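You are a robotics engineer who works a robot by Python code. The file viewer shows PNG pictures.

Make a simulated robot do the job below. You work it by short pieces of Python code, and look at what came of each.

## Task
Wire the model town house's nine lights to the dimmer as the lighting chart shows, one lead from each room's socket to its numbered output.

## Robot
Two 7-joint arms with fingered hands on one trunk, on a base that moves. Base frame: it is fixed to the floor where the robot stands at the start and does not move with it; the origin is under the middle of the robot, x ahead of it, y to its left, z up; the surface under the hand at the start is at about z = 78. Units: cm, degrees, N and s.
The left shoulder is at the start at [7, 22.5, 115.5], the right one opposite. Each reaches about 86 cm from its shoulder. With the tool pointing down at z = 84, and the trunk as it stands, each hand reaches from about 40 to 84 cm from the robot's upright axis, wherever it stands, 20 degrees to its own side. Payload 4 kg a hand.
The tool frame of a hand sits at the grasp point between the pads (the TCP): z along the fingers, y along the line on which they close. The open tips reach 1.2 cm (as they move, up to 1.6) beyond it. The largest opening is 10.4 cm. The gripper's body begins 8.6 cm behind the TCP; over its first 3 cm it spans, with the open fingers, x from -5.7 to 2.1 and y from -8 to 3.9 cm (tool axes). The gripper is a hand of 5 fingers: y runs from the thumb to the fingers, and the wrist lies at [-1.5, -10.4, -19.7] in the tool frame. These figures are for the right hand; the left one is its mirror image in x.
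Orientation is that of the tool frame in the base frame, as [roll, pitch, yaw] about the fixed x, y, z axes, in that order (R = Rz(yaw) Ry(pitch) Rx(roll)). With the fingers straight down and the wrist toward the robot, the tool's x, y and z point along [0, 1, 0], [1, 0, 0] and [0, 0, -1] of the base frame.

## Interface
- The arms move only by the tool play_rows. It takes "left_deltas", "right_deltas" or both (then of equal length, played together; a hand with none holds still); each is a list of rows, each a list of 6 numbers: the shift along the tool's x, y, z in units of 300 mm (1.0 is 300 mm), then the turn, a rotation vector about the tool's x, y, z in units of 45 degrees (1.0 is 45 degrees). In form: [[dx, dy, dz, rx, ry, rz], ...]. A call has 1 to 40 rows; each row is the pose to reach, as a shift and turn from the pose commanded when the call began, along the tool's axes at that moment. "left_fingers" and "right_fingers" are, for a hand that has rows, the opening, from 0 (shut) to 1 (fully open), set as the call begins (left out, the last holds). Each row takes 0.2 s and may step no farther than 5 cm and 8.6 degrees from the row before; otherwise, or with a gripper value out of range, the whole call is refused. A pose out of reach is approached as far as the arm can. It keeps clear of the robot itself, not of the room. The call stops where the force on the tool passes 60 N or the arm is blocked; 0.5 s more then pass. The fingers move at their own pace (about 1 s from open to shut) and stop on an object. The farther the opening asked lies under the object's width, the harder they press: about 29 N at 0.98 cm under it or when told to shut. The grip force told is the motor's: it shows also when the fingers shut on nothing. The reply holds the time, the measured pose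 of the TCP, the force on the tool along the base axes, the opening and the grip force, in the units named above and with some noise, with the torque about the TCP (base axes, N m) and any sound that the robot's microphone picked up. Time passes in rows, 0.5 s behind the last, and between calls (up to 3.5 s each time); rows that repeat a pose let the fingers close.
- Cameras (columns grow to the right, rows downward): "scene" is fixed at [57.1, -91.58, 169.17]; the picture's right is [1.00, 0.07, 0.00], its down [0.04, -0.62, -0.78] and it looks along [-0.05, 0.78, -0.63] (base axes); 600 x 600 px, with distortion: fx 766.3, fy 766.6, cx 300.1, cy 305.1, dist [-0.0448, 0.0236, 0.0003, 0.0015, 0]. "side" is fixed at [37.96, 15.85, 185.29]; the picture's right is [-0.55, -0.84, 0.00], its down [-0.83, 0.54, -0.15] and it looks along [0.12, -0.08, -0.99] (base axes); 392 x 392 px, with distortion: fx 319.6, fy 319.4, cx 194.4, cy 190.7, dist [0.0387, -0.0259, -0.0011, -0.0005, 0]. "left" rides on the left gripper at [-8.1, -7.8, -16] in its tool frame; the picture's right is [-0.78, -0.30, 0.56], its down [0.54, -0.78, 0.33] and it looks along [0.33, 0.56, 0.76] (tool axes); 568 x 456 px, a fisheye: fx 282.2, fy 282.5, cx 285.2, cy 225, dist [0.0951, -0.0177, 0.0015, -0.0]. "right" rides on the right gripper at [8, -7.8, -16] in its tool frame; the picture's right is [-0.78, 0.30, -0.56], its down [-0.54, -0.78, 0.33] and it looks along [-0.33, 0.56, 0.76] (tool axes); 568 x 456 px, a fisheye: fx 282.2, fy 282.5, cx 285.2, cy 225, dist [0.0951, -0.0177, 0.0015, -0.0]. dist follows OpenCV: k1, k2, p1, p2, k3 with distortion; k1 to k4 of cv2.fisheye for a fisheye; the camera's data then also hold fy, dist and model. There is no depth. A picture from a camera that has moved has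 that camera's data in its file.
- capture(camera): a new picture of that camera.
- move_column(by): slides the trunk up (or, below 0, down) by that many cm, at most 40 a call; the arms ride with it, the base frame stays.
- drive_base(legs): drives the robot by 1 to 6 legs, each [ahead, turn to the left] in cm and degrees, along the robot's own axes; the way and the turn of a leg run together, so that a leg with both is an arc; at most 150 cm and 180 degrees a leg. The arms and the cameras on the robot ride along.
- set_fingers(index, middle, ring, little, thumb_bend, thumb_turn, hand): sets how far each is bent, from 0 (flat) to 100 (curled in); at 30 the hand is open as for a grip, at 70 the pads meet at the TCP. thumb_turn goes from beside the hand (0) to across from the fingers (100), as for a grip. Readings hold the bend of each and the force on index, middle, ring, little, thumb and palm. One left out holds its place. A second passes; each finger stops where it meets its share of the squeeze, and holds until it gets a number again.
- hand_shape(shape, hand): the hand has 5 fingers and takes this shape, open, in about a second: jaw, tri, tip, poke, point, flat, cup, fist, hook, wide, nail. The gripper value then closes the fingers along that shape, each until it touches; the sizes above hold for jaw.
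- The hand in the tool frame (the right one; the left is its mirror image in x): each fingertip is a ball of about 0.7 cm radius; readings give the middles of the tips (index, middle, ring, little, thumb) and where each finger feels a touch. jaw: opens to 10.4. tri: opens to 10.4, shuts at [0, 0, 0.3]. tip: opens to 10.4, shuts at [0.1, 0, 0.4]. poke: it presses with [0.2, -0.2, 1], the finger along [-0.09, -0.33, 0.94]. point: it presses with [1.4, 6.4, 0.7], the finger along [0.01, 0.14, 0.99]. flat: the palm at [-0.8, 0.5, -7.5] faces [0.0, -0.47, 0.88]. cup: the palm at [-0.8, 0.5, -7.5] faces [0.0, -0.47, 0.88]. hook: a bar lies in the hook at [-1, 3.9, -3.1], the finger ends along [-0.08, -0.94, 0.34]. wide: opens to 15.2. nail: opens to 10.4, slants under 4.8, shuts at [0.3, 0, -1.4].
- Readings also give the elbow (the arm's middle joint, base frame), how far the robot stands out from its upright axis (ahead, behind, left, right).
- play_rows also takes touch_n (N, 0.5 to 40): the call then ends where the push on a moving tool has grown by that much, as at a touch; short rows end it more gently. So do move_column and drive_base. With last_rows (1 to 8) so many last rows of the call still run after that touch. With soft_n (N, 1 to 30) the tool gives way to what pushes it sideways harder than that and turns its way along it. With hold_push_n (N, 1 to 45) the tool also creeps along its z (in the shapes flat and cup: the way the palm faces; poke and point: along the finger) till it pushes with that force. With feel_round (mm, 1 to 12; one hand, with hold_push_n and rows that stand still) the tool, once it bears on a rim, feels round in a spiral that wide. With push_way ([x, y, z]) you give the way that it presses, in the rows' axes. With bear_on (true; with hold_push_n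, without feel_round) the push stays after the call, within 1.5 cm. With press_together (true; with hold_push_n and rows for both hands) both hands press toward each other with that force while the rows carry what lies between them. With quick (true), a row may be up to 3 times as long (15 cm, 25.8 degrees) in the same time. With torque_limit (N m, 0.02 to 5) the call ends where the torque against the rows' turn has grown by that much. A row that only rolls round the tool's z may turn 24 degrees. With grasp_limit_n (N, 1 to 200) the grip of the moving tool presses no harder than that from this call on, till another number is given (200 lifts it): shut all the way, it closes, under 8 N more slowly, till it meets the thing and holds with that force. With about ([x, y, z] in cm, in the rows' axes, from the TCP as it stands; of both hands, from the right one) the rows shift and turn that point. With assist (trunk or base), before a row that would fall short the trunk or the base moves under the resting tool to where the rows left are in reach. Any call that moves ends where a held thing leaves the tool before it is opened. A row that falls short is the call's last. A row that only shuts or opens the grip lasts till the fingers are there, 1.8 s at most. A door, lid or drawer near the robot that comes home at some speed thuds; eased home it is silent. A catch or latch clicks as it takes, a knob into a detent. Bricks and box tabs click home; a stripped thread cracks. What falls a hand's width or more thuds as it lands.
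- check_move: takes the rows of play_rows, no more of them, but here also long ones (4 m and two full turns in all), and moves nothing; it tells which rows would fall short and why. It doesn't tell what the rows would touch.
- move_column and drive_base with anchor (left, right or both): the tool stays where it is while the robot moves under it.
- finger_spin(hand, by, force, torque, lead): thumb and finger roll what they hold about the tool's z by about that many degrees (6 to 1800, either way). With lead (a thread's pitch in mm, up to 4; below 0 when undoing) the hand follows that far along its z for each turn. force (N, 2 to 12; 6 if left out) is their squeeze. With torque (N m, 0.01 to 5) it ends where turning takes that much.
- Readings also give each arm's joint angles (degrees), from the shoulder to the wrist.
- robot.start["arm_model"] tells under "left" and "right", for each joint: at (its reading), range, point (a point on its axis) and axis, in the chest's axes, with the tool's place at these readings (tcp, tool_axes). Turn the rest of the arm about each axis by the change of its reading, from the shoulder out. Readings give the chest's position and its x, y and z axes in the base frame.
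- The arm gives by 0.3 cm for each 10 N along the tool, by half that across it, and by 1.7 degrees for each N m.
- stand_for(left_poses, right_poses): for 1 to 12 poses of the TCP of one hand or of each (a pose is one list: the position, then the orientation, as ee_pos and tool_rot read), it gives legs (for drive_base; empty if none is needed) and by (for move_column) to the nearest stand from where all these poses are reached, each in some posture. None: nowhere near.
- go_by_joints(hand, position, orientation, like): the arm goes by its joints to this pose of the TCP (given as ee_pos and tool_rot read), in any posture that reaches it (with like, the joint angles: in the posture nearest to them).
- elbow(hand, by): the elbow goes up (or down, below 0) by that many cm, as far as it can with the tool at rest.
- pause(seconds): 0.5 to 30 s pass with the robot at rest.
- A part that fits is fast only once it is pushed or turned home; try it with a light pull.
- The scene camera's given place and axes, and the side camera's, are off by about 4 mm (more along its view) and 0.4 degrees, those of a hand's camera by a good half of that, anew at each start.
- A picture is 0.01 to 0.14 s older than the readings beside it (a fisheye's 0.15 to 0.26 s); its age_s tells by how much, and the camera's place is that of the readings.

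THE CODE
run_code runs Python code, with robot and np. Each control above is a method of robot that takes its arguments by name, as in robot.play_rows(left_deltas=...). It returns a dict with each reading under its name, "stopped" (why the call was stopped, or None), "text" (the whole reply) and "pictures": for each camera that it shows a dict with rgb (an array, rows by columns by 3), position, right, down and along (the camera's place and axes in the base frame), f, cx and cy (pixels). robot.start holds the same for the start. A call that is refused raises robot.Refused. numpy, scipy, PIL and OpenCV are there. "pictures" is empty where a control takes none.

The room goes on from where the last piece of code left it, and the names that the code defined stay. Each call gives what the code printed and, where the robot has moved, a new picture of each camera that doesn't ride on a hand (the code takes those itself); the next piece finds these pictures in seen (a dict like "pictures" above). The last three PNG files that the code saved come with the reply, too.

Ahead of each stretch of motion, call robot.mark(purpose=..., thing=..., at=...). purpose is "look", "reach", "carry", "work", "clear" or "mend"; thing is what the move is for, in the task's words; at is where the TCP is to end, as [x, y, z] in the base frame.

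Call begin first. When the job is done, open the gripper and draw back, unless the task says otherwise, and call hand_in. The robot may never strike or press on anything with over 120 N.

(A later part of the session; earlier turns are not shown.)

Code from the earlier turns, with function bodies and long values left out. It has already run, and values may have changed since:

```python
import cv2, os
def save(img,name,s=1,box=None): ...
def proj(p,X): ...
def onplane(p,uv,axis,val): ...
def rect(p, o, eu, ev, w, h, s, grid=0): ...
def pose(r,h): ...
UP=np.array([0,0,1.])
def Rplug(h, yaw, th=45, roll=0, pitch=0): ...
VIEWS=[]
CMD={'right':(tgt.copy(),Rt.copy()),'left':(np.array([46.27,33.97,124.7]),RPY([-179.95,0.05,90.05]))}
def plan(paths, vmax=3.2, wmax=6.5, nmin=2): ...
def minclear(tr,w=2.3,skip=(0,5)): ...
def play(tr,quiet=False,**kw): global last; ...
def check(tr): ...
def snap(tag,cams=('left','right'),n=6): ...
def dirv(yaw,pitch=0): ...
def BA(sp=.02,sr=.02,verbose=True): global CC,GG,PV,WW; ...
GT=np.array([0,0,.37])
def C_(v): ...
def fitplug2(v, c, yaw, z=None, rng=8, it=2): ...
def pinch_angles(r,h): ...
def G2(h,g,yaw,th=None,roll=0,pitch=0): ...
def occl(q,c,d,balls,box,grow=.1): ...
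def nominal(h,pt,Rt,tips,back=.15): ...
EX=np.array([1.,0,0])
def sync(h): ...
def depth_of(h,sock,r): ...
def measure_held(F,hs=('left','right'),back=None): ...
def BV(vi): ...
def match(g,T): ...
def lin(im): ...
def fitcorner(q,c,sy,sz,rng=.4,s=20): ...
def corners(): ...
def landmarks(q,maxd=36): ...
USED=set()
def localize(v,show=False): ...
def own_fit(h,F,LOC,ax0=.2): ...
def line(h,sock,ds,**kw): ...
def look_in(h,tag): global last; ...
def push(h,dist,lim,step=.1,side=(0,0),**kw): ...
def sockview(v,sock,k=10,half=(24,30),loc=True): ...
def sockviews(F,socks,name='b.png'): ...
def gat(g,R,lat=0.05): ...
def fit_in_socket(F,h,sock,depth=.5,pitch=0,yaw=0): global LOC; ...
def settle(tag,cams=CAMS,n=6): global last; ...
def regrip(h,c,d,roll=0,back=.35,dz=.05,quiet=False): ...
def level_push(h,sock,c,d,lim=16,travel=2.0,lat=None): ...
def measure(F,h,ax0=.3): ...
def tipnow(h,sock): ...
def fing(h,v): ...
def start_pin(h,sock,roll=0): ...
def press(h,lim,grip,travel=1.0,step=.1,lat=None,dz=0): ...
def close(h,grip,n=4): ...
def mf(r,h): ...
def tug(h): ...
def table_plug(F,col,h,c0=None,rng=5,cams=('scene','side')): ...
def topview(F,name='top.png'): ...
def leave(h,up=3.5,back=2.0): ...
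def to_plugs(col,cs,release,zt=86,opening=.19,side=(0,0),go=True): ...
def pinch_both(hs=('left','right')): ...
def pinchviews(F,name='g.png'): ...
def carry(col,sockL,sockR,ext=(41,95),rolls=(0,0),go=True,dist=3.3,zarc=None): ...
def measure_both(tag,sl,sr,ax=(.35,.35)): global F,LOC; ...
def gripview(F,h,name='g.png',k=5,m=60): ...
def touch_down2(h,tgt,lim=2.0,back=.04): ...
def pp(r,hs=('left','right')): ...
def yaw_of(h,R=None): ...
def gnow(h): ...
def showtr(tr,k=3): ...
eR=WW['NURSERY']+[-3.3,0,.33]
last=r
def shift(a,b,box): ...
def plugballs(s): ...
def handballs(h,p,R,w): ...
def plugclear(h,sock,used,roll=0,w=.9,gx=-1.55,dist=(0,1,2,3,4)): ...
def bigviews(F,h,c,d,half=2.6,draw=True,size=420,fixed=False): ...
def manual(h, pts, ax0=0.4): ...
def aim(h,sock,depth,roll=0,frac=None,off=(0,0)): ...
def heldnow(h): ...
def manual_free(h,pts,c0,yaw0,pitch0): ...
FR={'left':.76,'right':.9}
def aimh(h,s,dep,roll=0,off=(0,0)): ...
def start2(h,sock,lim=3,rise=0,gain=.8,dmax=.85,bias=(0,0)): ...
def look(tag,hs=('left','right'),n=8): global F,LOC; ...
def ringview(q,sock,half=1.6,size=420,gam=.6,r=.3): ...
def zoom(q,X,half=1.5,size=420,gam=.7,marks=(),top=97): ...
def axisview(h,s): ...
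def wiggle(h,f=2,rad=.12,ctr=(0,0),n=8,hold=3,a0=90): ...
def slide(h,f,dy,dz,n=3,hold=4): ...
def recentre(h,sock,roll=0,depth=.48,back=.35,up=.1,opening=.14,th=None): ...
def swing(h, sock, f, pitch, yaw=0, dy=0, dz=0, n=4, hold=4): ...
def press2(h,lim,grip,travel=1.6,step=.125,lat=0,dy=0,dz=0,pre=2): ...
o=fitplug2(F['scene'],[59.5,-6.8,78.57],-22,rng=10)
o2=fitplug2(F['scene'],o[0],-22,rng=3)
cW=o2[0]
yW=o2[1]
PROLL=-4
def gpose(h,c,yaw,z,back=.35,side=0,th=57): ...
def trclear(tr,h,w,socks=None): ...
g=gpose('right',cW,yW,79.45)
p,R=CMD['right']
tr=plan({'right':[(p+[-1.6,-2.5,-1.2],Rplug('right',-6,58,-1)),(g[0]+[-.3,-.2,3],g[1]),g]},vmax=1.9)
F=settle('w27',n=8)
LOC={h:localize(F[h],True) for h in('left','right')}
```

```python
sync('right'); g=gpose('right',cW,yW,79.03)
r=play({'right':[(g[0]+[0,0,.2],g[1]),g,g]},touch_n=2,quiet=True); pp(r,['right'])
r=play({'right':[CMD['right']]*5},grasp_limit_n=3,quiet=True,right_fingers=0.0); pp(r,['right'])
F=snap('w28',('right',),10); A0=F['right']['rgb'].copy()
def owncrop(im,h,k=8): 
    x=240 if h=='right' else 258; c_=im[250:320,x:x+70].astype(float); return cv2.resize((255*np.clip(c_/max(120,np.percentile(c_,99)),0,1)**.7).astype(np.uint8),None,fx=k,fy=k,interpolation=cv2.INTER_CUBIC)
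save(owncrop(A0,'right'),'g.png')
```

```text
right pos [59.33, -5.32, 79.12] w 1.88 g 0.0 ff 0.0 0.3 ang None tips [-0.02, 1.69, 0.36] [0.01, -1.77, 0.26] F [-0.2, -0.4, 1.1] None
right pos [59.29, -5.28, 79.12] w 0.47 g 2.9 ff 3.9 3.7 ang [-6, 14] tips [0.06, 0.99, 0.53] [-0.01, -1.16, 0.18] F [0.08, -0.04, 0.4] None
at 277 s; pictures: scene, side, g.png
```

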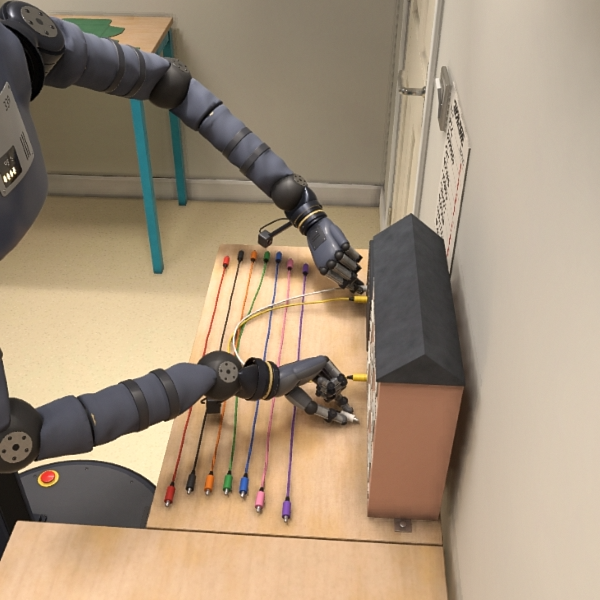

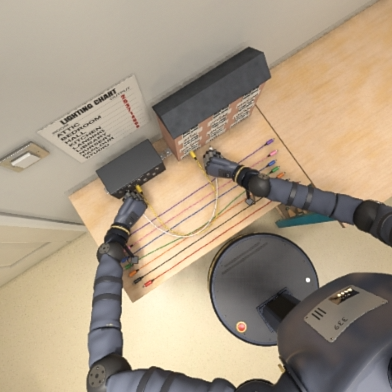

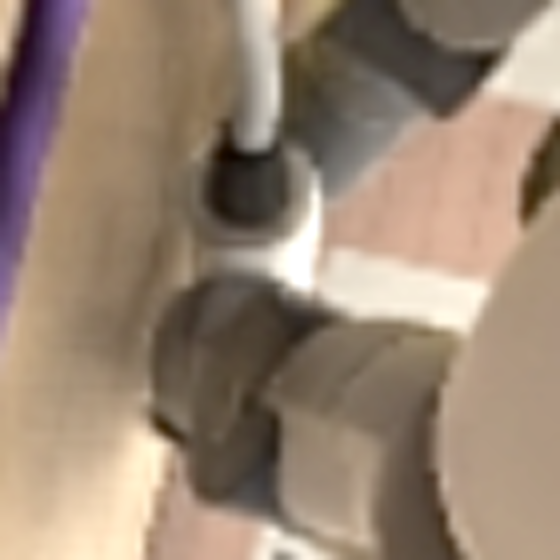

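```python
def seat(hs,f=7,n=6):
    hs=list(hs); out={}
    for h in hs:
        p,R=CMD[h]; r=play({h:[(p,R)]*n},hold_push_n=f,push_way=list(R.T@-UP),quiet=True); m=pose(r,h)[0]; CMD[h]=(np.r_[p[:2],m[2]],R)
        print(h,'seat',m,'F',mf(r,h),'ff',r[h+'_finger forces'],'ang',pinch_angles(r,h),'tips',r[h+'_fingertips'][0],r[h+'_fingertips'][4],r.get(h+'_touch'),'g',r[h+'_gripper_force'],r['stopped'])
    return r
r=seat(['right'],7,7)
F=snap('w29',('right',),10); A1=F['right']['rgb'].copy(); save(np.hstack([owncrop(A0,'right'),owncrop(A1,'right')]),'g.png'); print(localize(F['right'])[1].round(2))
```

```text
right seat [59.3  -5.31 78.91] F [-0.72, 0.08, 5.52] ff [5.1, 0.1, 0.1, 0.0, 5.6, 0.0] ang [29, 11] tips [0.1, 1.12, 0.47] [-0.15, -1.17, 0.37] [[0.23, 0.73, 0.61], None, None, None, [-0.05, -0.55, 0.52]] g 2.6 None
[59.34 -5.24 78.91]
at 278 s; pictures: scene, side, g.png
```

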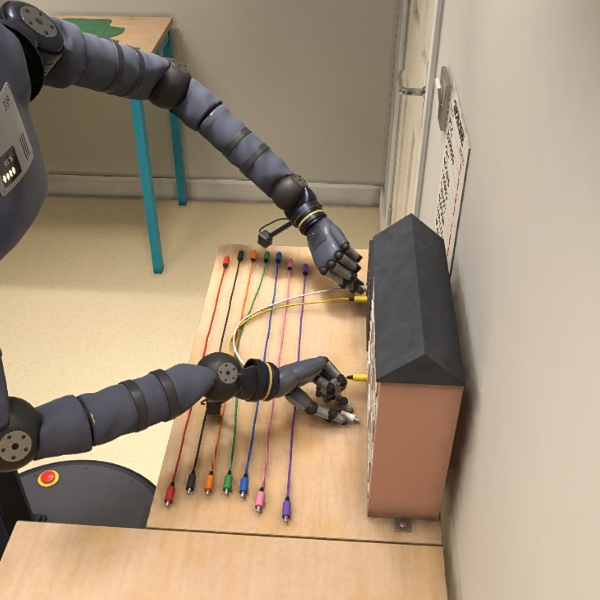

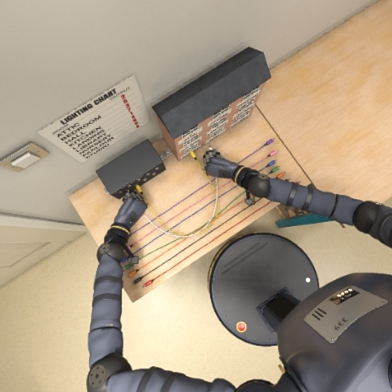

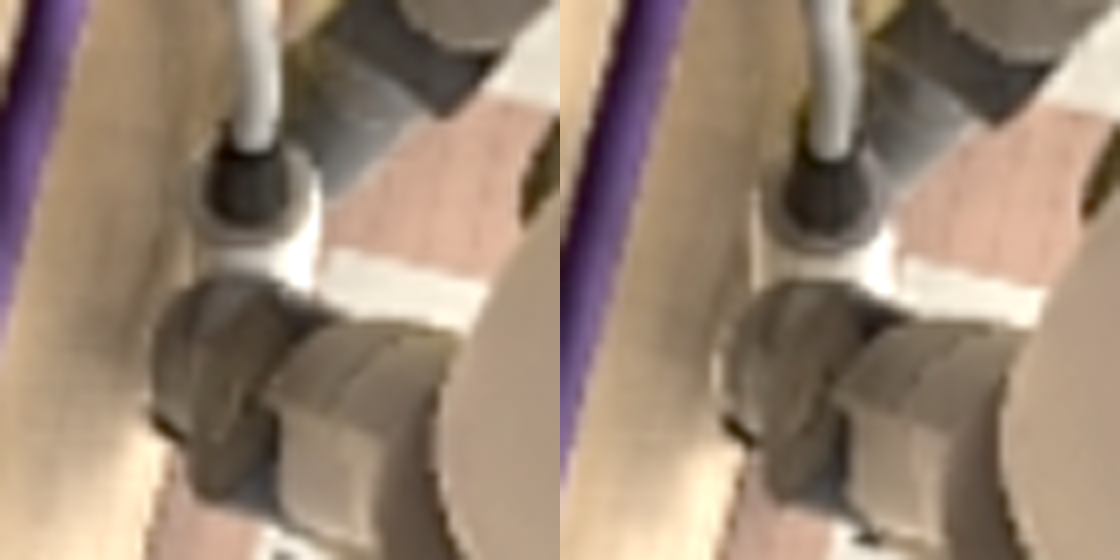

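```python
p,R=CMD['right']; r=play({'right':[(p,R)]*4},hold_push_n=7,push_way=list(R.T@-UP),grasp_limit_n=9,right_fingers=0.0,quiet=True); CMD['right']=(np.r_[p[:2],pose(r,'right')[0][2]],R); pp(r,['right'])
F=snap('w30',('right',),10); A2=F['right']['rgb'].copy()
robot.mark(purpose='carry',thing='the white plug, to the nursery socket',at=list(G2('right',eR,0)[0]))
p,R=CMD['right']; r=play({'right':[(p+[-.1,0,.35],R),(p+[-.3,0,1.0],R),(p+[-.5,0,1.6],R)]},quiet=True)
F=settle('w31',n=10); pp(last,['right']); A3=F['right']['rgb'].copy(); save(np.hstack([owncrop(a,'right',6) for a in(A1,A2,A3)]),'g.png')
```

```text
right pos [59.31, -5.34, 78.88] w 0.38 g 8.6 ff 10.6 12.5 ang [11, 26] tips [0.08, 0.99, 0.44] [-0.17, -1.07, 0.3] F [-1.25, -0.47, 6.55] None
right pos [58.73, -5.23, 80.09] w 0.33 g 9.1 ff 9.0 9.1 ang [21, 4] tips [0.08, 0.99, 0.44] [0.2, -1.11, 0.46] F [-0.15, -0.06, -0.49] None
at 281 s; pictures: scene, side, g.png
```

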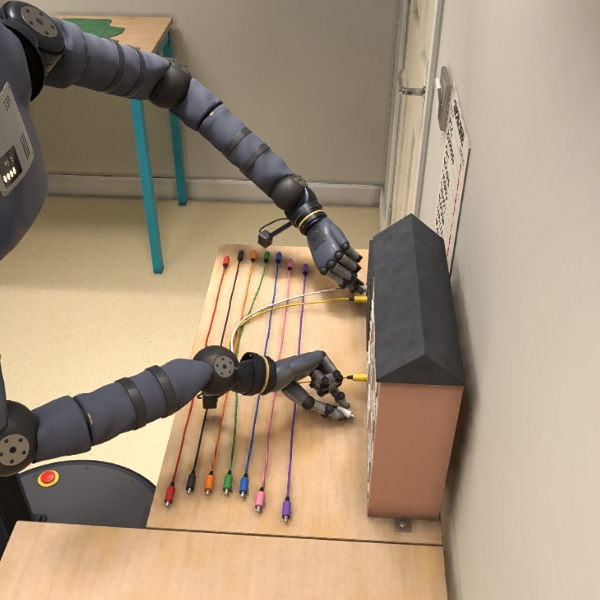

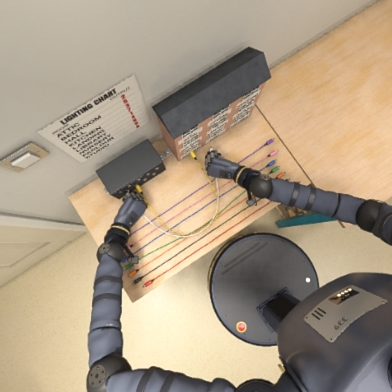

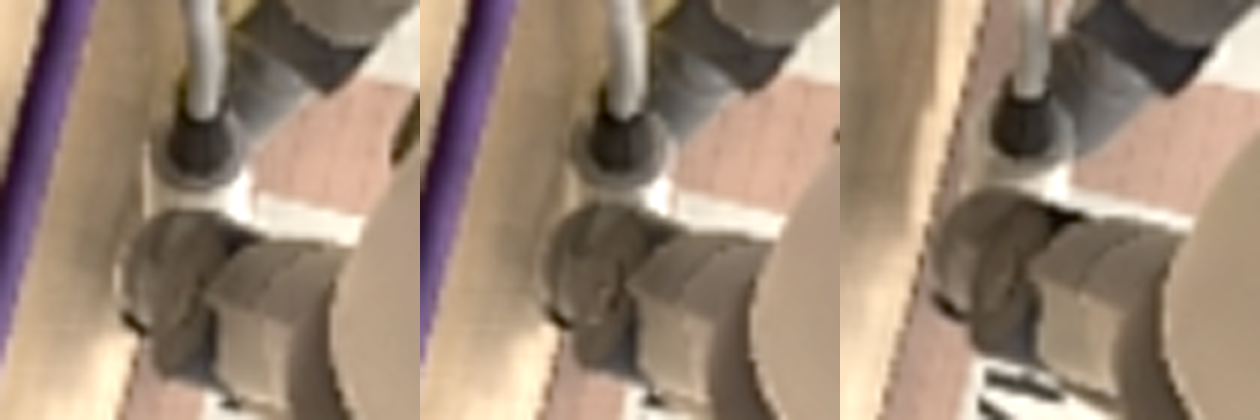

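```python
g0=gnow('right'); eR=WW['NURSERY']+[-3.2,0,.25]
tr=plan({'right':[G2('right',g0+[-.7,1.2,4.5],-15,roll=-3),G2('right',eR+[-.9,-.8,-1.2],-3),G2('right',eR,0)]},vmax=2); tr['right'].append(tr['right'][-1])
print(len(tr['right']),check(tr),minclear(tr,.7),trclear(tr,'right',.7,['KITCHEN'])); r=play(tr); pp(r,['right'])
F=settle('w32',n=10); LOC={h:localize(F[h],True) for h in('left','right')}
q,pt,Rt=LOC['right']; c0,d0=nominal('right',pt,Rt,F['right']['tips'],.35)
save(np.vstack([bigviews(F,'right',c0,d0,draw=False),bigviews(F,'right',c0,d0)]),'c.png'); print(pt.round(2),CMD['right'][0].round(2))
```

```text
9 every row is in reach {'right': {'house': (3.82, 1, 7), 'table': (3.34, 1, 0)}} (1.9, 'KITCHEN', 'cable', 0)
t 283.6 stopped: None
  right [59.64  0.62 89.83] err [ 0.14 -0.01 -0.36] [-0.1  0.  -0.3] F [-0.4, -0.5, -0.2] T [0.03, -0.03, 0.04] w 0.32 g 8.9 ff 9.3 9.3 tips [0.08, 0.99, 0.44] [-0.1, -1.02, 0.24] q [ 38  26 -67  94  10 -29 -31]
  > right joints allow a turn about the tool's z of: [50.0, -180.0]
right pos [59.64, 0.62, 89.83] w 0.32 g 8.9 ff 9.3 9.3 ang [12, 26] tips [0.08, 0.99, 0.44] [-0.1, -1.02, 0.24] F [-0.4, -0.5, -0.2] None
  localize left [ 0.05  0.03 -0.07  0.04 -0.    0.01] 7 pts, median err 0.22 max 0.9
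  localize right [-0.01 -0.04 -0.03 -0.05  0.    0.02] 19 pts, median err 0.18 max 0.8
[59.55  0.66 89.86] [59.5   0.63 90.19]
at 284 s; pictures: scene, side, c.png
```

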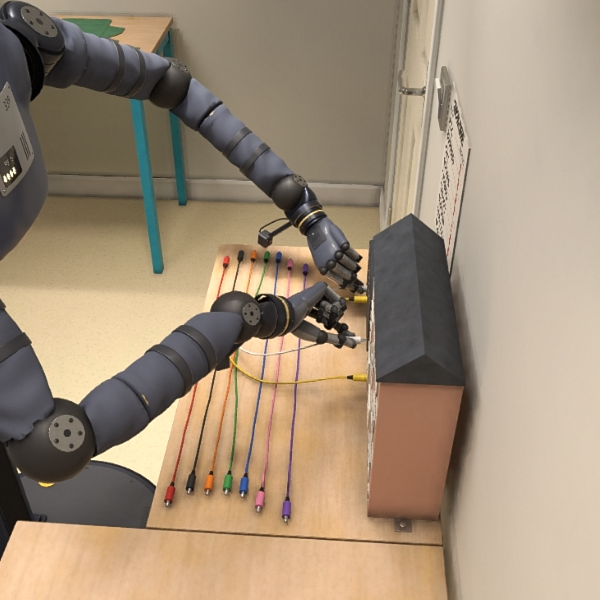

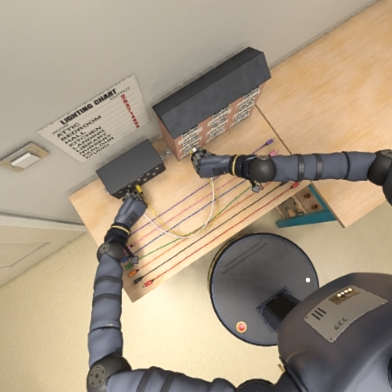

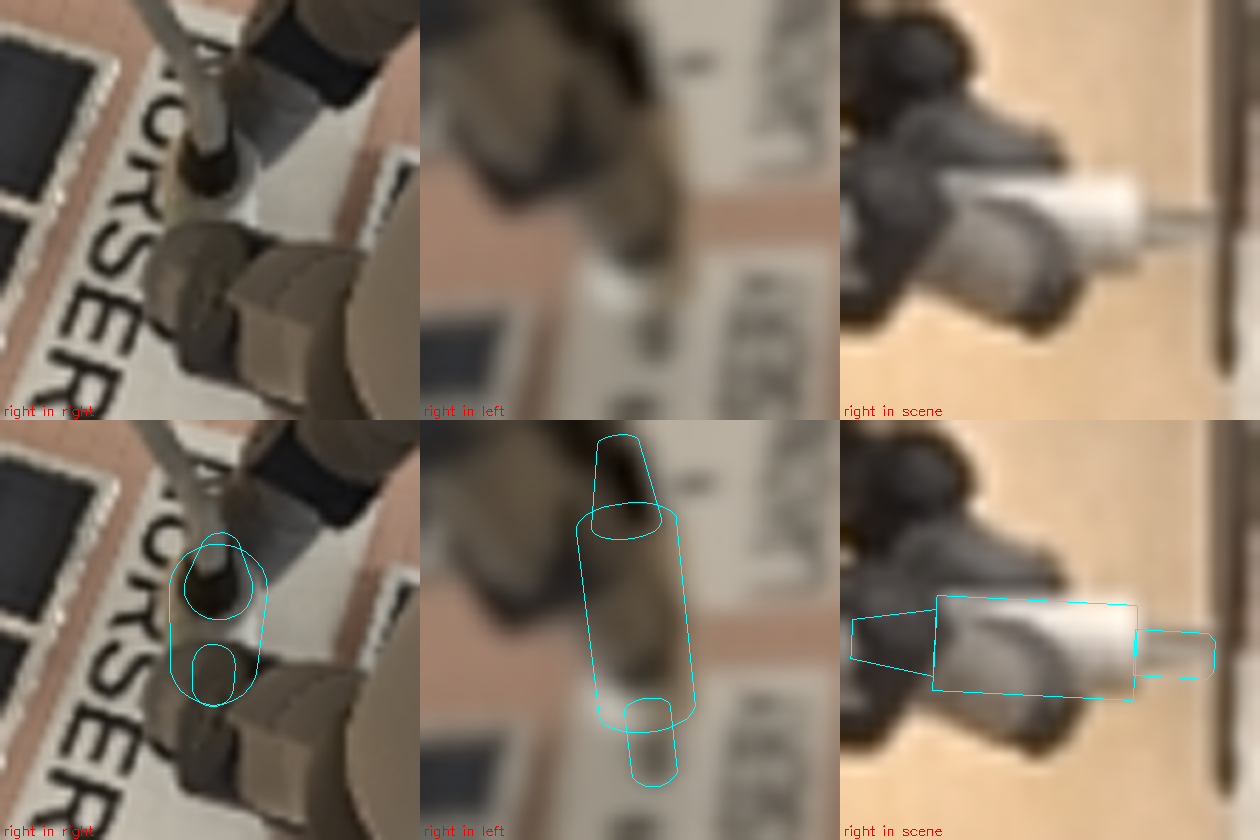

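```python
cr,dr=manual('right',[('right',-1.2,210,172,3),('right',1.2,212,240,7),('left',2.15,653,360,10),('scene',2.15,1216,228,7),('scene',1.2,1140,226,6)],.35)
print(tipnow('right','NURSERY')); sync('right'); FR['right']=.9
robot.mark(purpose='work',thing='the white plug into the nursery socket',at=list(aim('right','NURSERY',.95)[0]))
tr={'right':[aimh('right','NURSERY',dd) for dd in(-.55,-.35,-.22,-.22)]}
r=play(tr); look('w33',('right',)); print(LOC['right'][1].round(2),tipnow('right','NURSERY')); save(axisview('right','NURSERY'),'d.png')
```

```text
right x [ 0.04 -0.   -0.03  2.66  1.93] res [ 0.1 -0.1  0.5  0.1 -0.1  0.5  0.1  0.1 -0.4  0.5  0.1 -0.  -0.2  0.5  0.2] c [60.24  0.52 89.44] d [0.999 0.041 0.034]
[-0.63 -0.02 -0.23]
t 285.2 stopped: None
  right [59.86  0.81 90.08] err [-0.11  0.03 -0.09] [-0.1  0.2  0. ] F [0.0, 0.9, 0.2] T [0.0, 0.01, -0.04] w 0.42 g 8.9 ff 9.8 9.8 tips [0.07, 0.9, 0.38] [-0.14, -1.17, 0.31] q [ 38  25 -66  94  11 -32 -30]
  > right joints allow a turn about the tool's z of: [50.0, -180.0]
[59.89  0.74 90.1 ] [-0.3  -0.05 -0.08]
px per cm [103, 98, 95]
at 286 s; pictures: scene, side, c.png, d.png
```

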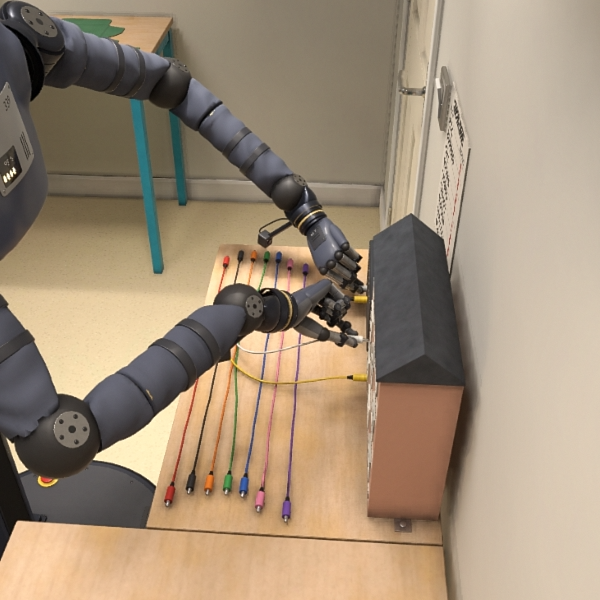

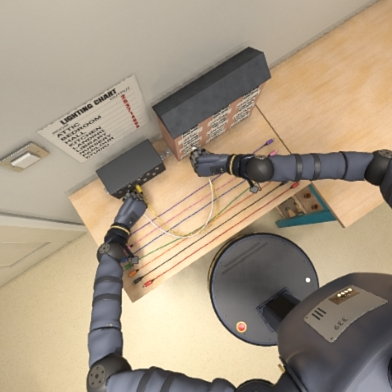

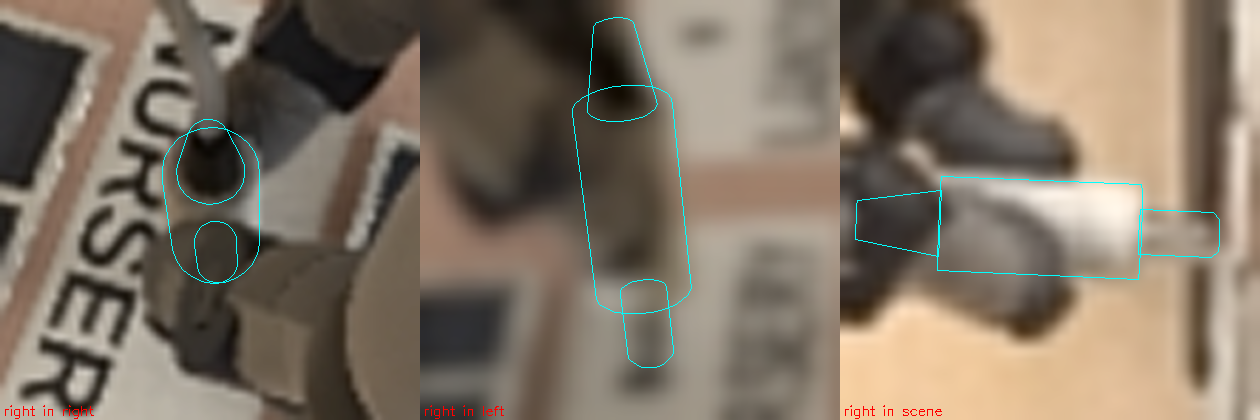

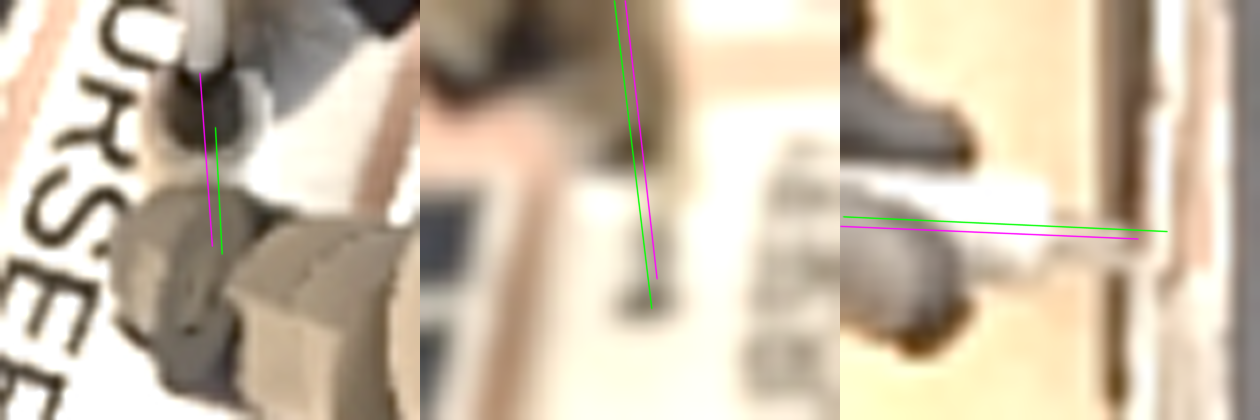

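```python
def vv(tag,cam,k=-1): return [v for v in VIEWS if v['tag']==tag and v['cam']==cam][k]
ims=[]
for t in('front1b','k7','k8','k10','w25','w28','w31','w33'):
    im=owncrop(vv(t,'right')['rgb'],'right',5); cv2.putText(im,t,(3,340),0,.6,(255,0,0),2)
    for u in(100,150,200): cv2.line(im,(u,0),(u,350),(0,255,0),1) if u==150 else cv2.line(im,(u,0),(u,15),(0,255,0),1)
    ims.append(im)
save(np.vstack([np.hstack(ims[:4]),np.hstack(ims[4:])]),'g.png')
```

```text
at 286 s; pictures: g.png
```

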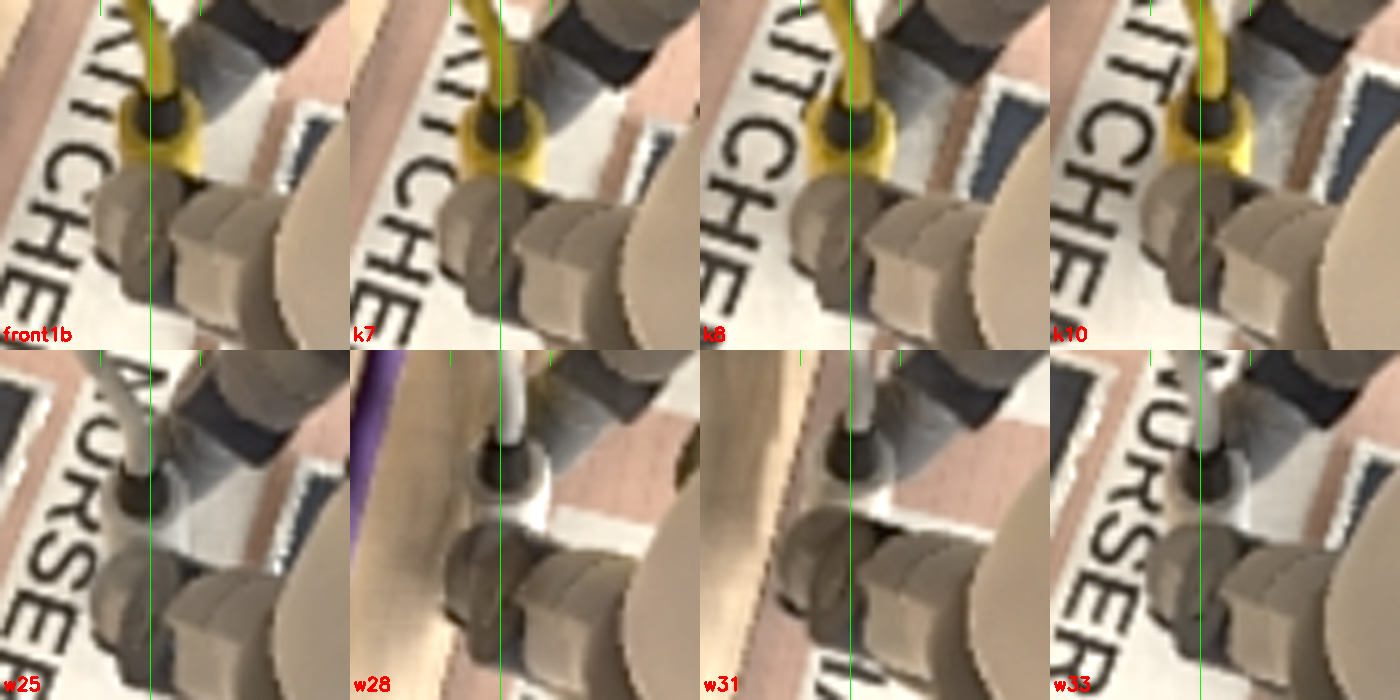

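```python
def ease(h,sock,f=2.5,gain=.9,n=7,bias=(0,0)):
    t0=tipnow(h,sock); x0=pose(last,h)[0]; p0,R=CMD[h]; cor=-np.array([0,t0[1]-bias[0],t0[2]-bias[1]])*gain
    tr={h:[(p0+cor,R)]*n}
    r=play(tr,hold_push_n=f,push_way=list(R.T@EX),quiet=True); mv=pose(r,h)[0]-x0
    CMD[h]=(np.r_[p0[0]+mv[0],(p0+cor)[1:]],R)
    print(h,'ease: depth',round(t0[0]+mv[0],2),'moved',mv.round(2),'F',mf(r,h),'ff',r[h+'_finger forces'][0],r[h+'_finger forces'][4],'tips',r[h+'_fingertips'][0],r[h+'_fingertips'][4],r['stopped']); return r
start2('right','NURSERY',lim=2.8,dmax=.6); look('w34',('right',)); print(tipnow('right','NURSERY')); pp(last,['right'])
```

```text
right start: row depth 0.6 depth by reading 0.33 moved [0.63 0.09 0.16] F [-0.8, 0.4, 0.1] ff 9.9 10.1 tips [0.07, 0.9, 0.38] [0.08, -1.14, 0.28]  the force on the tool changed by as much as 
[0.29 0.11 0.1 ]
right pos [60.48, 0.9, 90.21] w 0.43 g 8.9 ff 9.9 10.1 ang [15, 0] tips [0.07, 0.9, 0.38] [0.08, -1.14, 0.28] F [-1.53, -0.14, -0.08] None
at 288 s; pictures: scene, side, c.png
```

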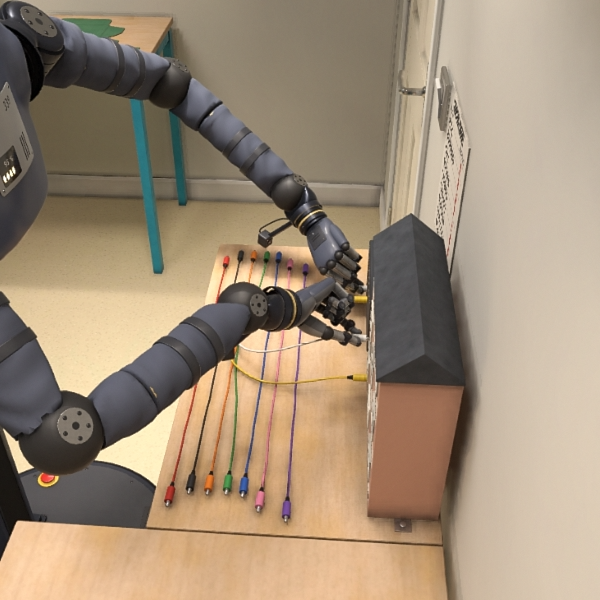

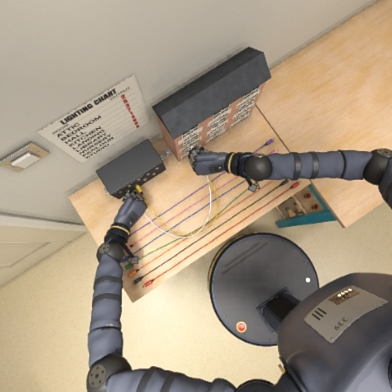

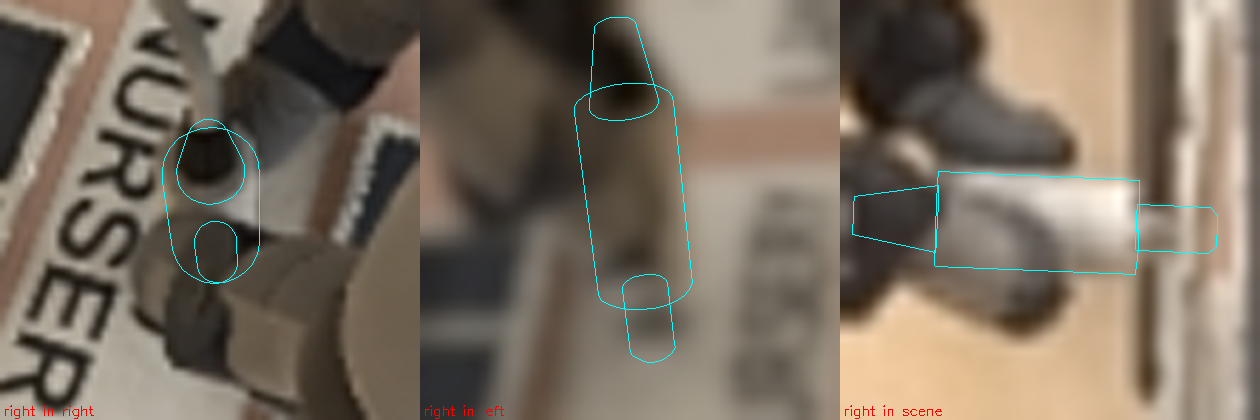

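```python
r=press2('right',6,13,.9,.1,lat=-.05,dy=-.1,dz=-.08); look('w35',('right',)); print(tipnow('right','NURSERY')); pp(last,['right']); sockviews(F,['NURSERY'])
```

```text
right press: moved [ 0.51 -0.27 -0.15] F [0.0, -0.5, 0.2] g 10.4 ff 0.0 0.0 ang None tips [0.1, 0.47, 0.45] [0.02, -0.79, 0.39] ['stopped in row 9 (right hand): the held thing left the tool; the comma']
[ 0.8  -0.15 -0.13]
right pos [60.96, 0.64, 90.06] w 0.0 g 13.0 ff 0.0 0.0 ang None tips [0.17, 0.4, 0.43] [-0.16, -0.46, 0.32] F [0.07, 0.23, 0.16] None
at 291 s; pictures: scene, side, c.png, b.png
```

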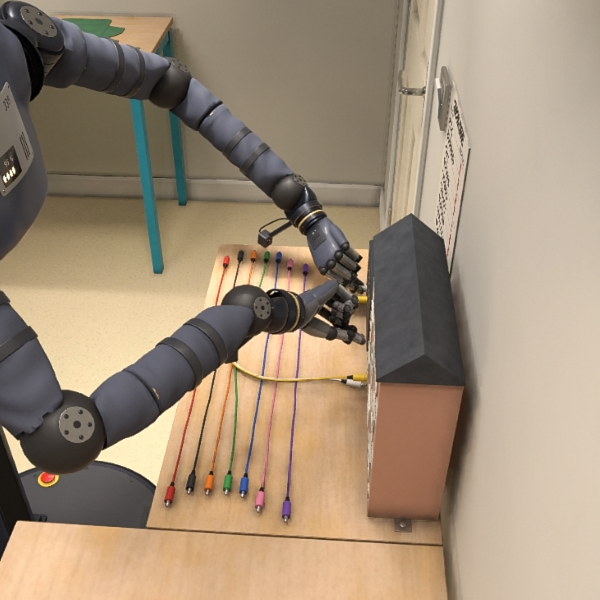

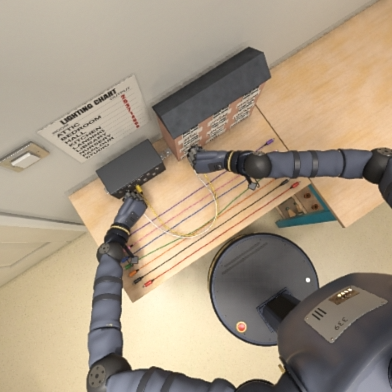

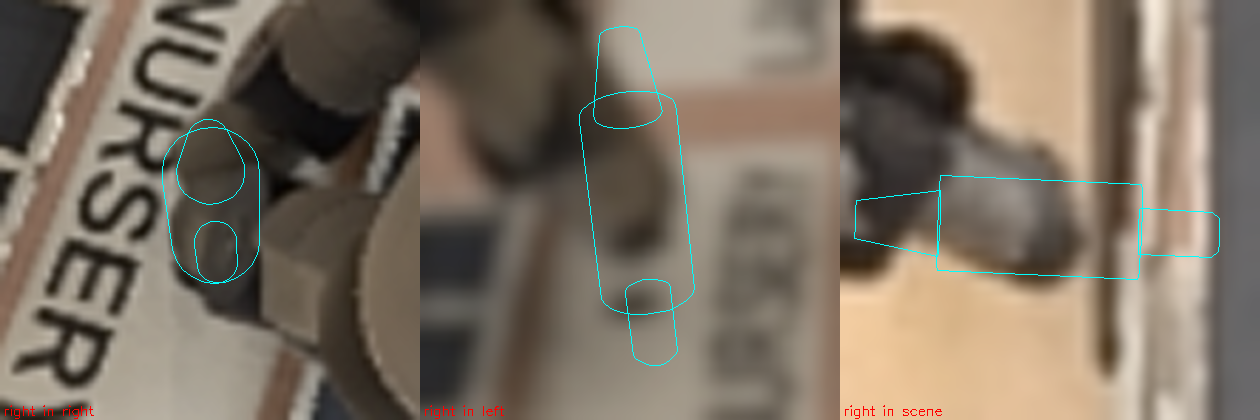

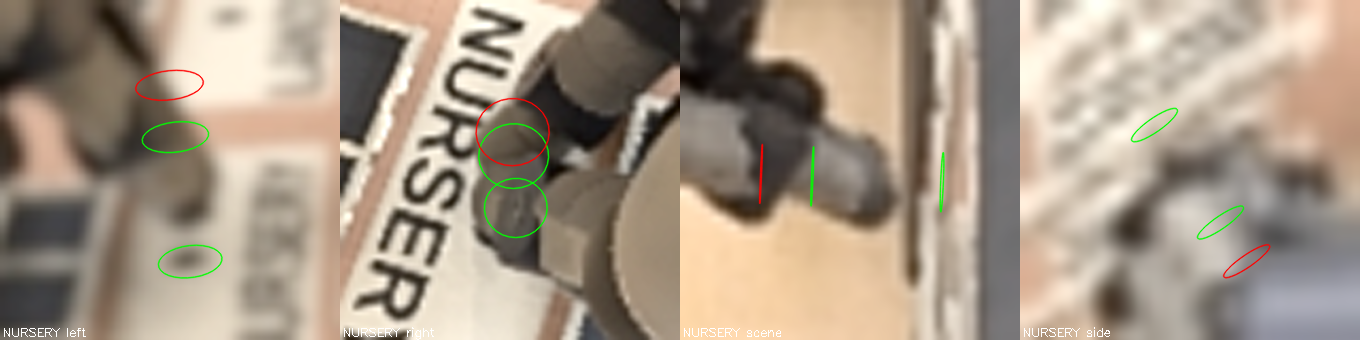

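```python
a=cv2.resize(F['scene']['rgb'][330:420,240:380],None,fx=7,fy=7,interpolation=cv2.INTER_CUBIC); save(a,'s.png')
save(np.hstack([F['left']['rgb'],F['right']['rgb']]),'h.png',1.3)
T=[rect(q,[64,14,78.4],[0,-1,0],[-1,0,0],24,26,22) for q in(C_(F['scene']),C_(F['side']),LOC['right'][0])]; save(np.hstack(T),'top.png')
print(onplane(C_(F['scene']),np.array([353.5,383.]),2,78.57))
```

```text
[60.8811835   2.06447545 78.57      ]
at 291 s; pictures: s.png, h.png, top.png
```

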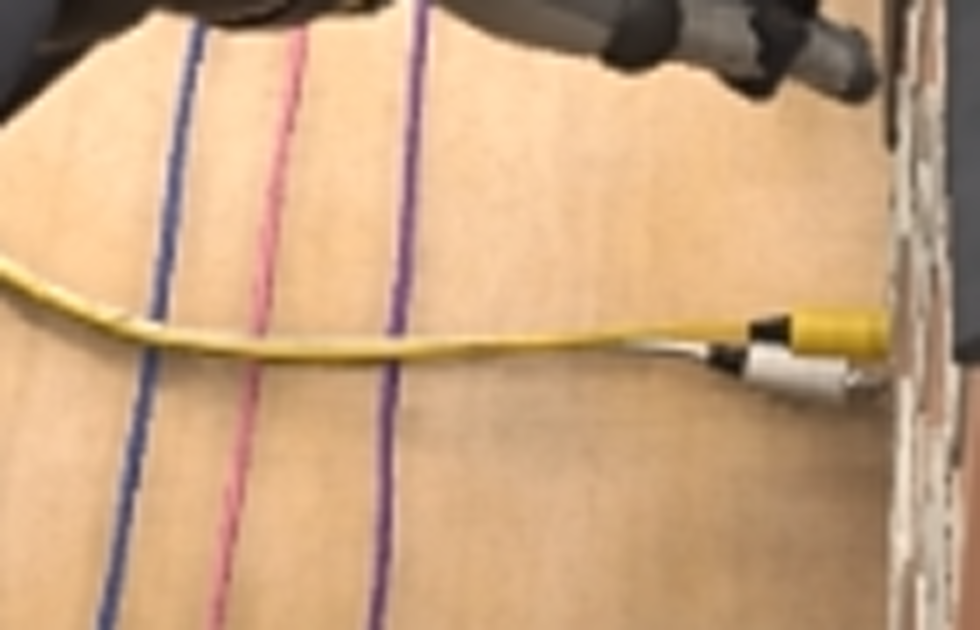

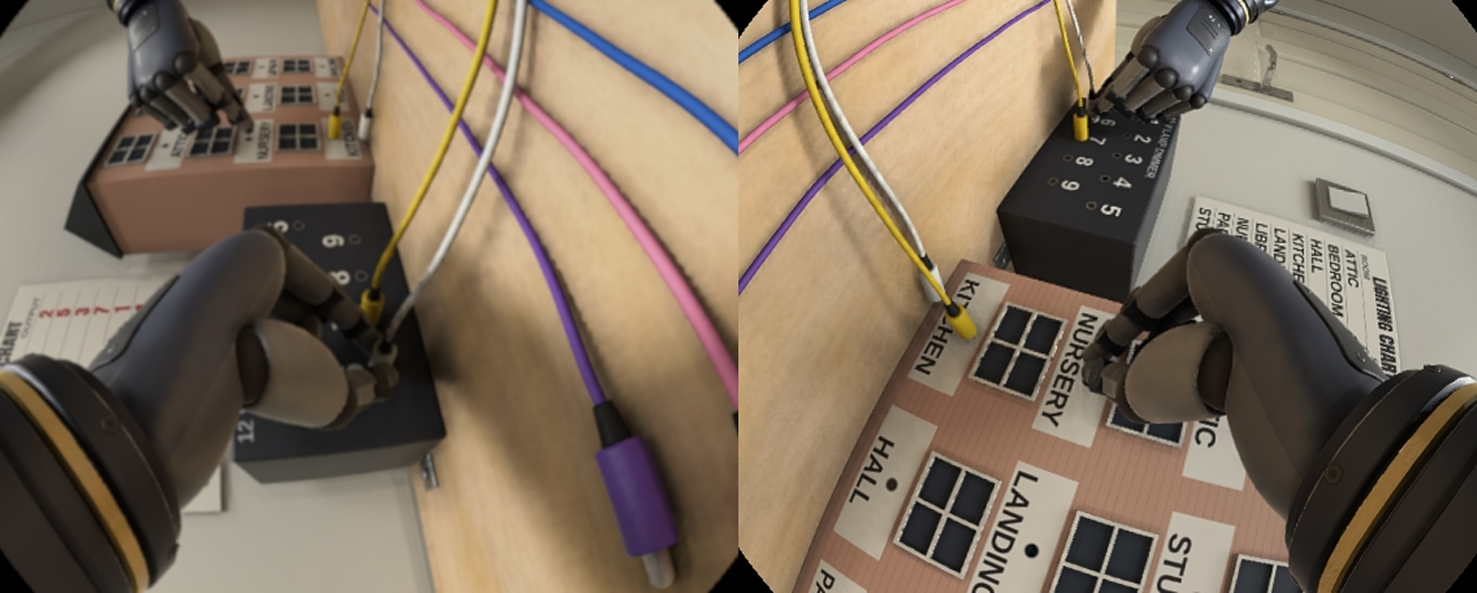

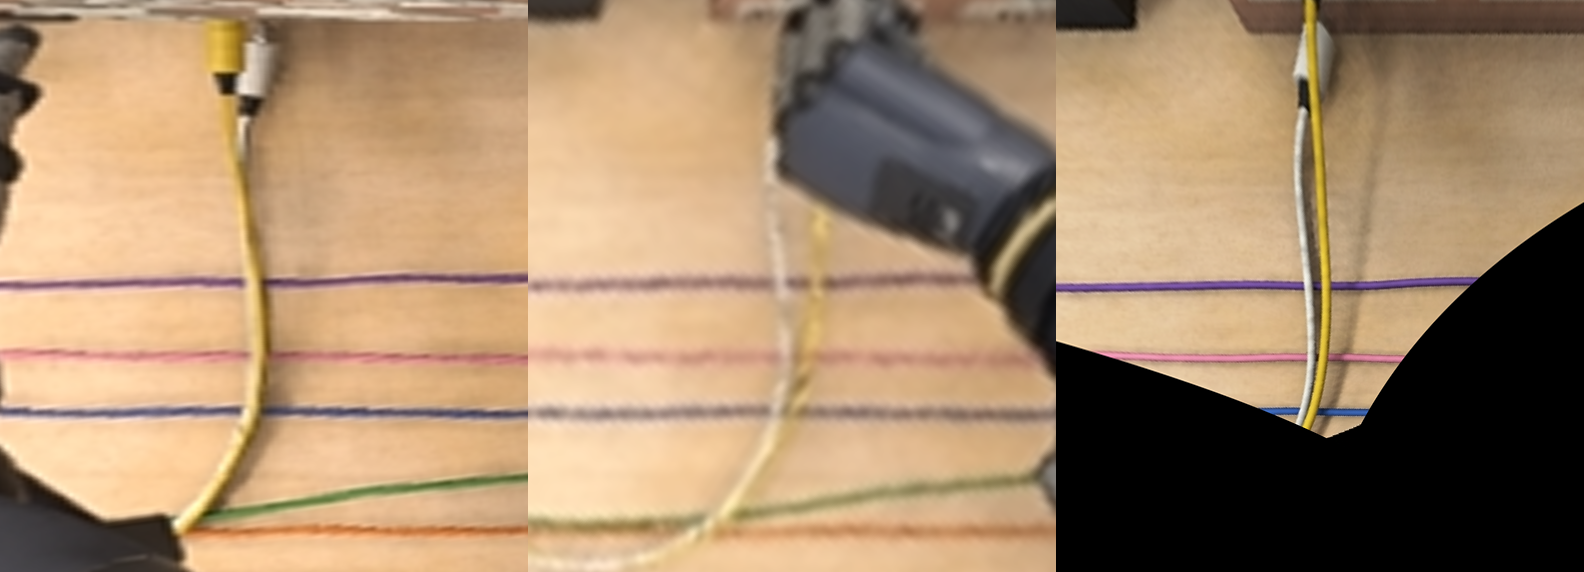

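```python
from scipy.ndimage import map_coordinates, gaussian_filter
def yellowness(im):
    a=im.astype(float)+4; return gaussian_filter(np.clip((np.minimum(a[...,0],a[...,1]*1.15)-a[...,2]*1.9)/(a[...,0]),0,1),.8)
Q=[LOC['right'][0],LOC['left'][0],C_(F['scene'])]; YM=[yellowness(q['rgb']) for q in Q]; YC=[]
prev=np.array([.63,81.3])
for x in np.arange(59.5,46,-.75):
    yy,zz=np.meshgrid(prev[0]+np.arange(-.5,.51,.05),np.clip(prev[1]+np.arange(-.6,.21,.05),78.15,99)); P=np.c_[0*yy.ravel()+x,yy.ravel(),zz.ravel()]
    sc=sum(map_coordinates(M,proj(q,P)[:,::-1].T,order=1) for q,M in zip(Q,YM)); i=sc.argmax(); prev=P[i,1:]; YC.append(P[i])
YC=np.array(YC); print(YC.round(2).tolist())
for cam in('scene','left'):
    f=fitplug2(F[cam],[60.9,2.1,78.57],-10,rng=4); print(cam,f[:3])
cW=np.array([60.88,2.1,78.57])
YB=np.vstack([plugballs('KITCHEN')[:10]]+[np.c_[YC[i]+(YC[i+1]-YC[i])*np.linspace(0,1,3,endpoint=False)[:,None],[.17]*3] for i in range(len(YC)-1)])
def bclear(h,p,R,w,B):
    P,rr=handballs(h,p,R,w); D=np.linalg.norm(P[:,None]-B[None,:,:3],axis=2)-rr[:,None]-B[None,:,3]; a,b=np.unravel_index(D.argmin(),D.shape); return round(float(D[a,b]),2),B[b,:3].round(1)
for th in(46,52,57):
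    print(th,[(yw,bclear('right',*gpose('right',cW,yw,78.95,back=.45,side=.12,th=th),1.6,YB)[0]) for yw in(-10,-15,-20,-25,-30,-35,-40)])
```

```text
[[59.5, 0.68, 81.2], [58.75, 0.68, 81.15], [58.0, 0.68, 81.1], [57.25, 0.73, 80.9], [56.5, 0.78, 80.7], [55.75, 0.78, 80.55], [55.0, 0.83, 80.35], [54.25, 0.88, 80.2], [53.5, 0.93, 80.05], [52.75, 0.98, 79.9], [52.0, 0.98, 79.75], [51.25, 0.98, 79.65], [50.5, 1.08, 79.5], [49.75, 1.08, 79.35], [49.0, 1.33, 78.95], [48.25, 1.43, 78.85], [47.5, 1.48, 78.95], [46.75, 1.73, 78.65]]
scene (array([61.87633517,  3.53651761, 78.57      ]), -4, np.float64(0.22309530376952572))
left (array([61.18361778,  1.22267246, 78.57      ]), -20, np.float64(0.35224191425177925))
46 [(-10, -0.18), (-15, -0.47), (-20, -0.75), (-25, -0.88), (-30, -0.71), (-35, -0.39), (-40, -0.05)]
52 [(-10, -0.17), (-15, -0.5), (-20, -0.84), (-25, -0.98), (-30, -0.61), (-35, -0.22), (-40, 0.12)]
57 [(-10, -0.18), (-15, -0.52), (-20, -0.87), (-25, -0.87), (-30, -0.51), (-35, -0.11), (-40, 0.26)]
at 291 s; pictures: none, as the robot has not moved
```

```python
qs=C_(F['scene']); A_=onplane(qs,np.array([240+712.5/7-.5,330+357/7-.5]),2,78.57); B_=onplane(qs,np.array([240+846.5/7-.5,330+381/7-.5]),2,78.57); yW=np.degrees(np.arctan2(*(B_-A_)[[1,0]])); print(A_.round(2),B_.round(2),yW)
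cW=B_-dirv(yW)*1.2; print(cW)
sync('right'); p,R=CMD['right']
def thumbat(x,y,z,yaw,th=57,roll=-2,w=1.75):
    R=Rplug('right',yaw,th,roll); return np.array([x,y,z])-R@np.array([0,-.75-w/2,.3]),R
g=gpose('right',cW,-30,79.1,back=.45,side=.15)
wp=[(p+[-2.2,1.2,-1.5],Rplug('right',-14,58,-1)),thumbat(56.8,1.85,82.2,-36),thumbat(57.2,1.6,79.3,-36),thumbat(58.6,1.3,79.0,-34),g]
tr=plan({'right':wp},vmax=1.5); tr['right'].append(g)
print(len(tr['right']),check(tr),minclear(tr,1.8)); 
for p_,R_ in tr['right']: print((p_+R_@np.array([0,-1.62,.3])).round(2),(p_+R_@np.array([0,1.55,.4])).round(2),bclear('right',p_,R_,1.75,YB))
```

```text
[58.82  2.53 78.57] [62.05  1.92 78.57] -10.604494690165003
[60.86550077  2.14227474 78.57      ]
14 every row is in reach {'right': {'house': (1.62, 1, 12), 'table': (0.98, 1, 11)}}
[60.5  -0.7  89.62] [60.86  2.45 89.57] (7.09, array([60.9,  0.6, 81.3]))
[59.62 -0.31 89.18] [60.18  2.81 89.16] (6.69, array([60.9,  0.6, 81.3]))
[58.8   0.11 88.55] [59.59  3.18 88.55] (6.22, array([59.7,  0.6, 81.3]))
[58.24  0.52 87.67] [59.29  3.51 87.68] (5.43, array([59.7,  0.6, 81.3]))
[57.69  0.98 86.46] [59.05  3.84 86.49] (4.44, array([59.7,  0.6, 81.3]))
[57.21  1.42 85.01] [58.87  4.12 85.05] (3.13, array([58. ,  0.7, 81.1]))
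[56.9   1.75 83.48] [58.77  4.31 83.53] (1.86, array([57.5,  0.7, 81. ]))
[56.8   1.85 82.04] [58.74  4.37 82.1 ] (0.73, array([57. ,  0.7, 80.8]))
[56.91  1.77 80.46] [58.84  4.29 80.52] (0.1, array([56.5,  0.8, 80.7]))
[57.16  1.63 79.37] [59.09  4.14 79.43] (0.06, array([55.2,  0.8, 80.4]))
[58.01  1.4  79.08] [59.9   3.95 79.14] (-0.1, array([55.5,  0.8, 80.5]))
[59.01  1.26 78.94] [60.8   3.87 79.01] (-0.27, array([56. ,  0.8, 80.6]))
[59.73  1.19 78.82] [61.39  3.89 78.99] (-0.49, array([56.2,  0.8, 80.6]))
[59.73  1.19 78.82] [61.39  3.89 78.99] (-0.49, array([56.2,  0.8, 80.6]))
at 291 s; pictures: scene, side
```

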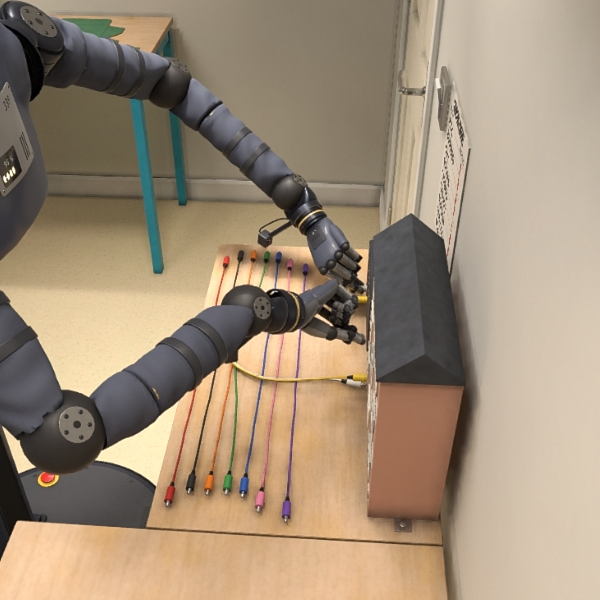

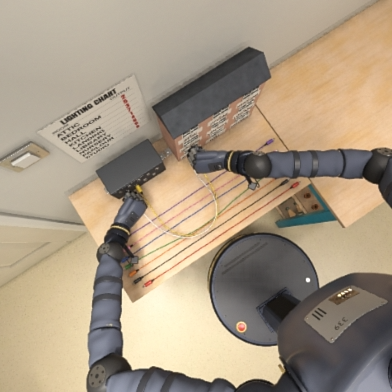

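```python
g=gpose('right',cW,-29,79.08,back=.25,side=.03)
wp[-1]=g; wp[-2]=thumbat(58.6,1.25,79.0,-34)
tr=plan({'right':wp},vmax=1.5); tr['right'].append(g); print(check(tr))
robot.mark(purpose='mend',thing='the house plug of the white lead',at=list(g[0]))
r=play(tr,right_fingers=.18,grasp_limit_n=3)
F=settle('w36',n=8); LOC={h:localize(F[h],True) for h in('left','right')}; print(LOC['right'][1].round(2),CMD['right'][0].round(2))
save(np.vstack([bigviews(F,'right',cW,dirv(yW),half=4,draw=False),bigviews(F,'right',cW,dirv(yW),half=4)]),'c.png')
```

```text
every row is in reach
t 295.4 stopped: None
  right [60.39  2.51 79.15] err [-0.03  0.01  0.07] [-0.4 -0.  -0.1] F [0.7, 0.5, -0.2] T [-0.01, 0.0, -0.01] w 2.05 g 0.0 ff 0.1 0.0 tips [-0.04, 1.76, 0.35] [-0.03, -1.64, 0.28] q [ 22   2 -54  68 -43 -36   7]
  > right joints allow a turn about the tool's z of: [30.0, -100.0]
  localize left [ 0.04  0.01 -0.07  0.04 -0.01  0.  ] 6 pts, median err 0.28 max 0.8
  localize right [-0.06  0.06  0.07  0.03 -0.02  0.04] 14 pts, median err 0.15 max 0.3
[60.55  2.41 79.09] [60.42  2.5  79.08]
at 296 s; pictures: scene, side, c.png
```

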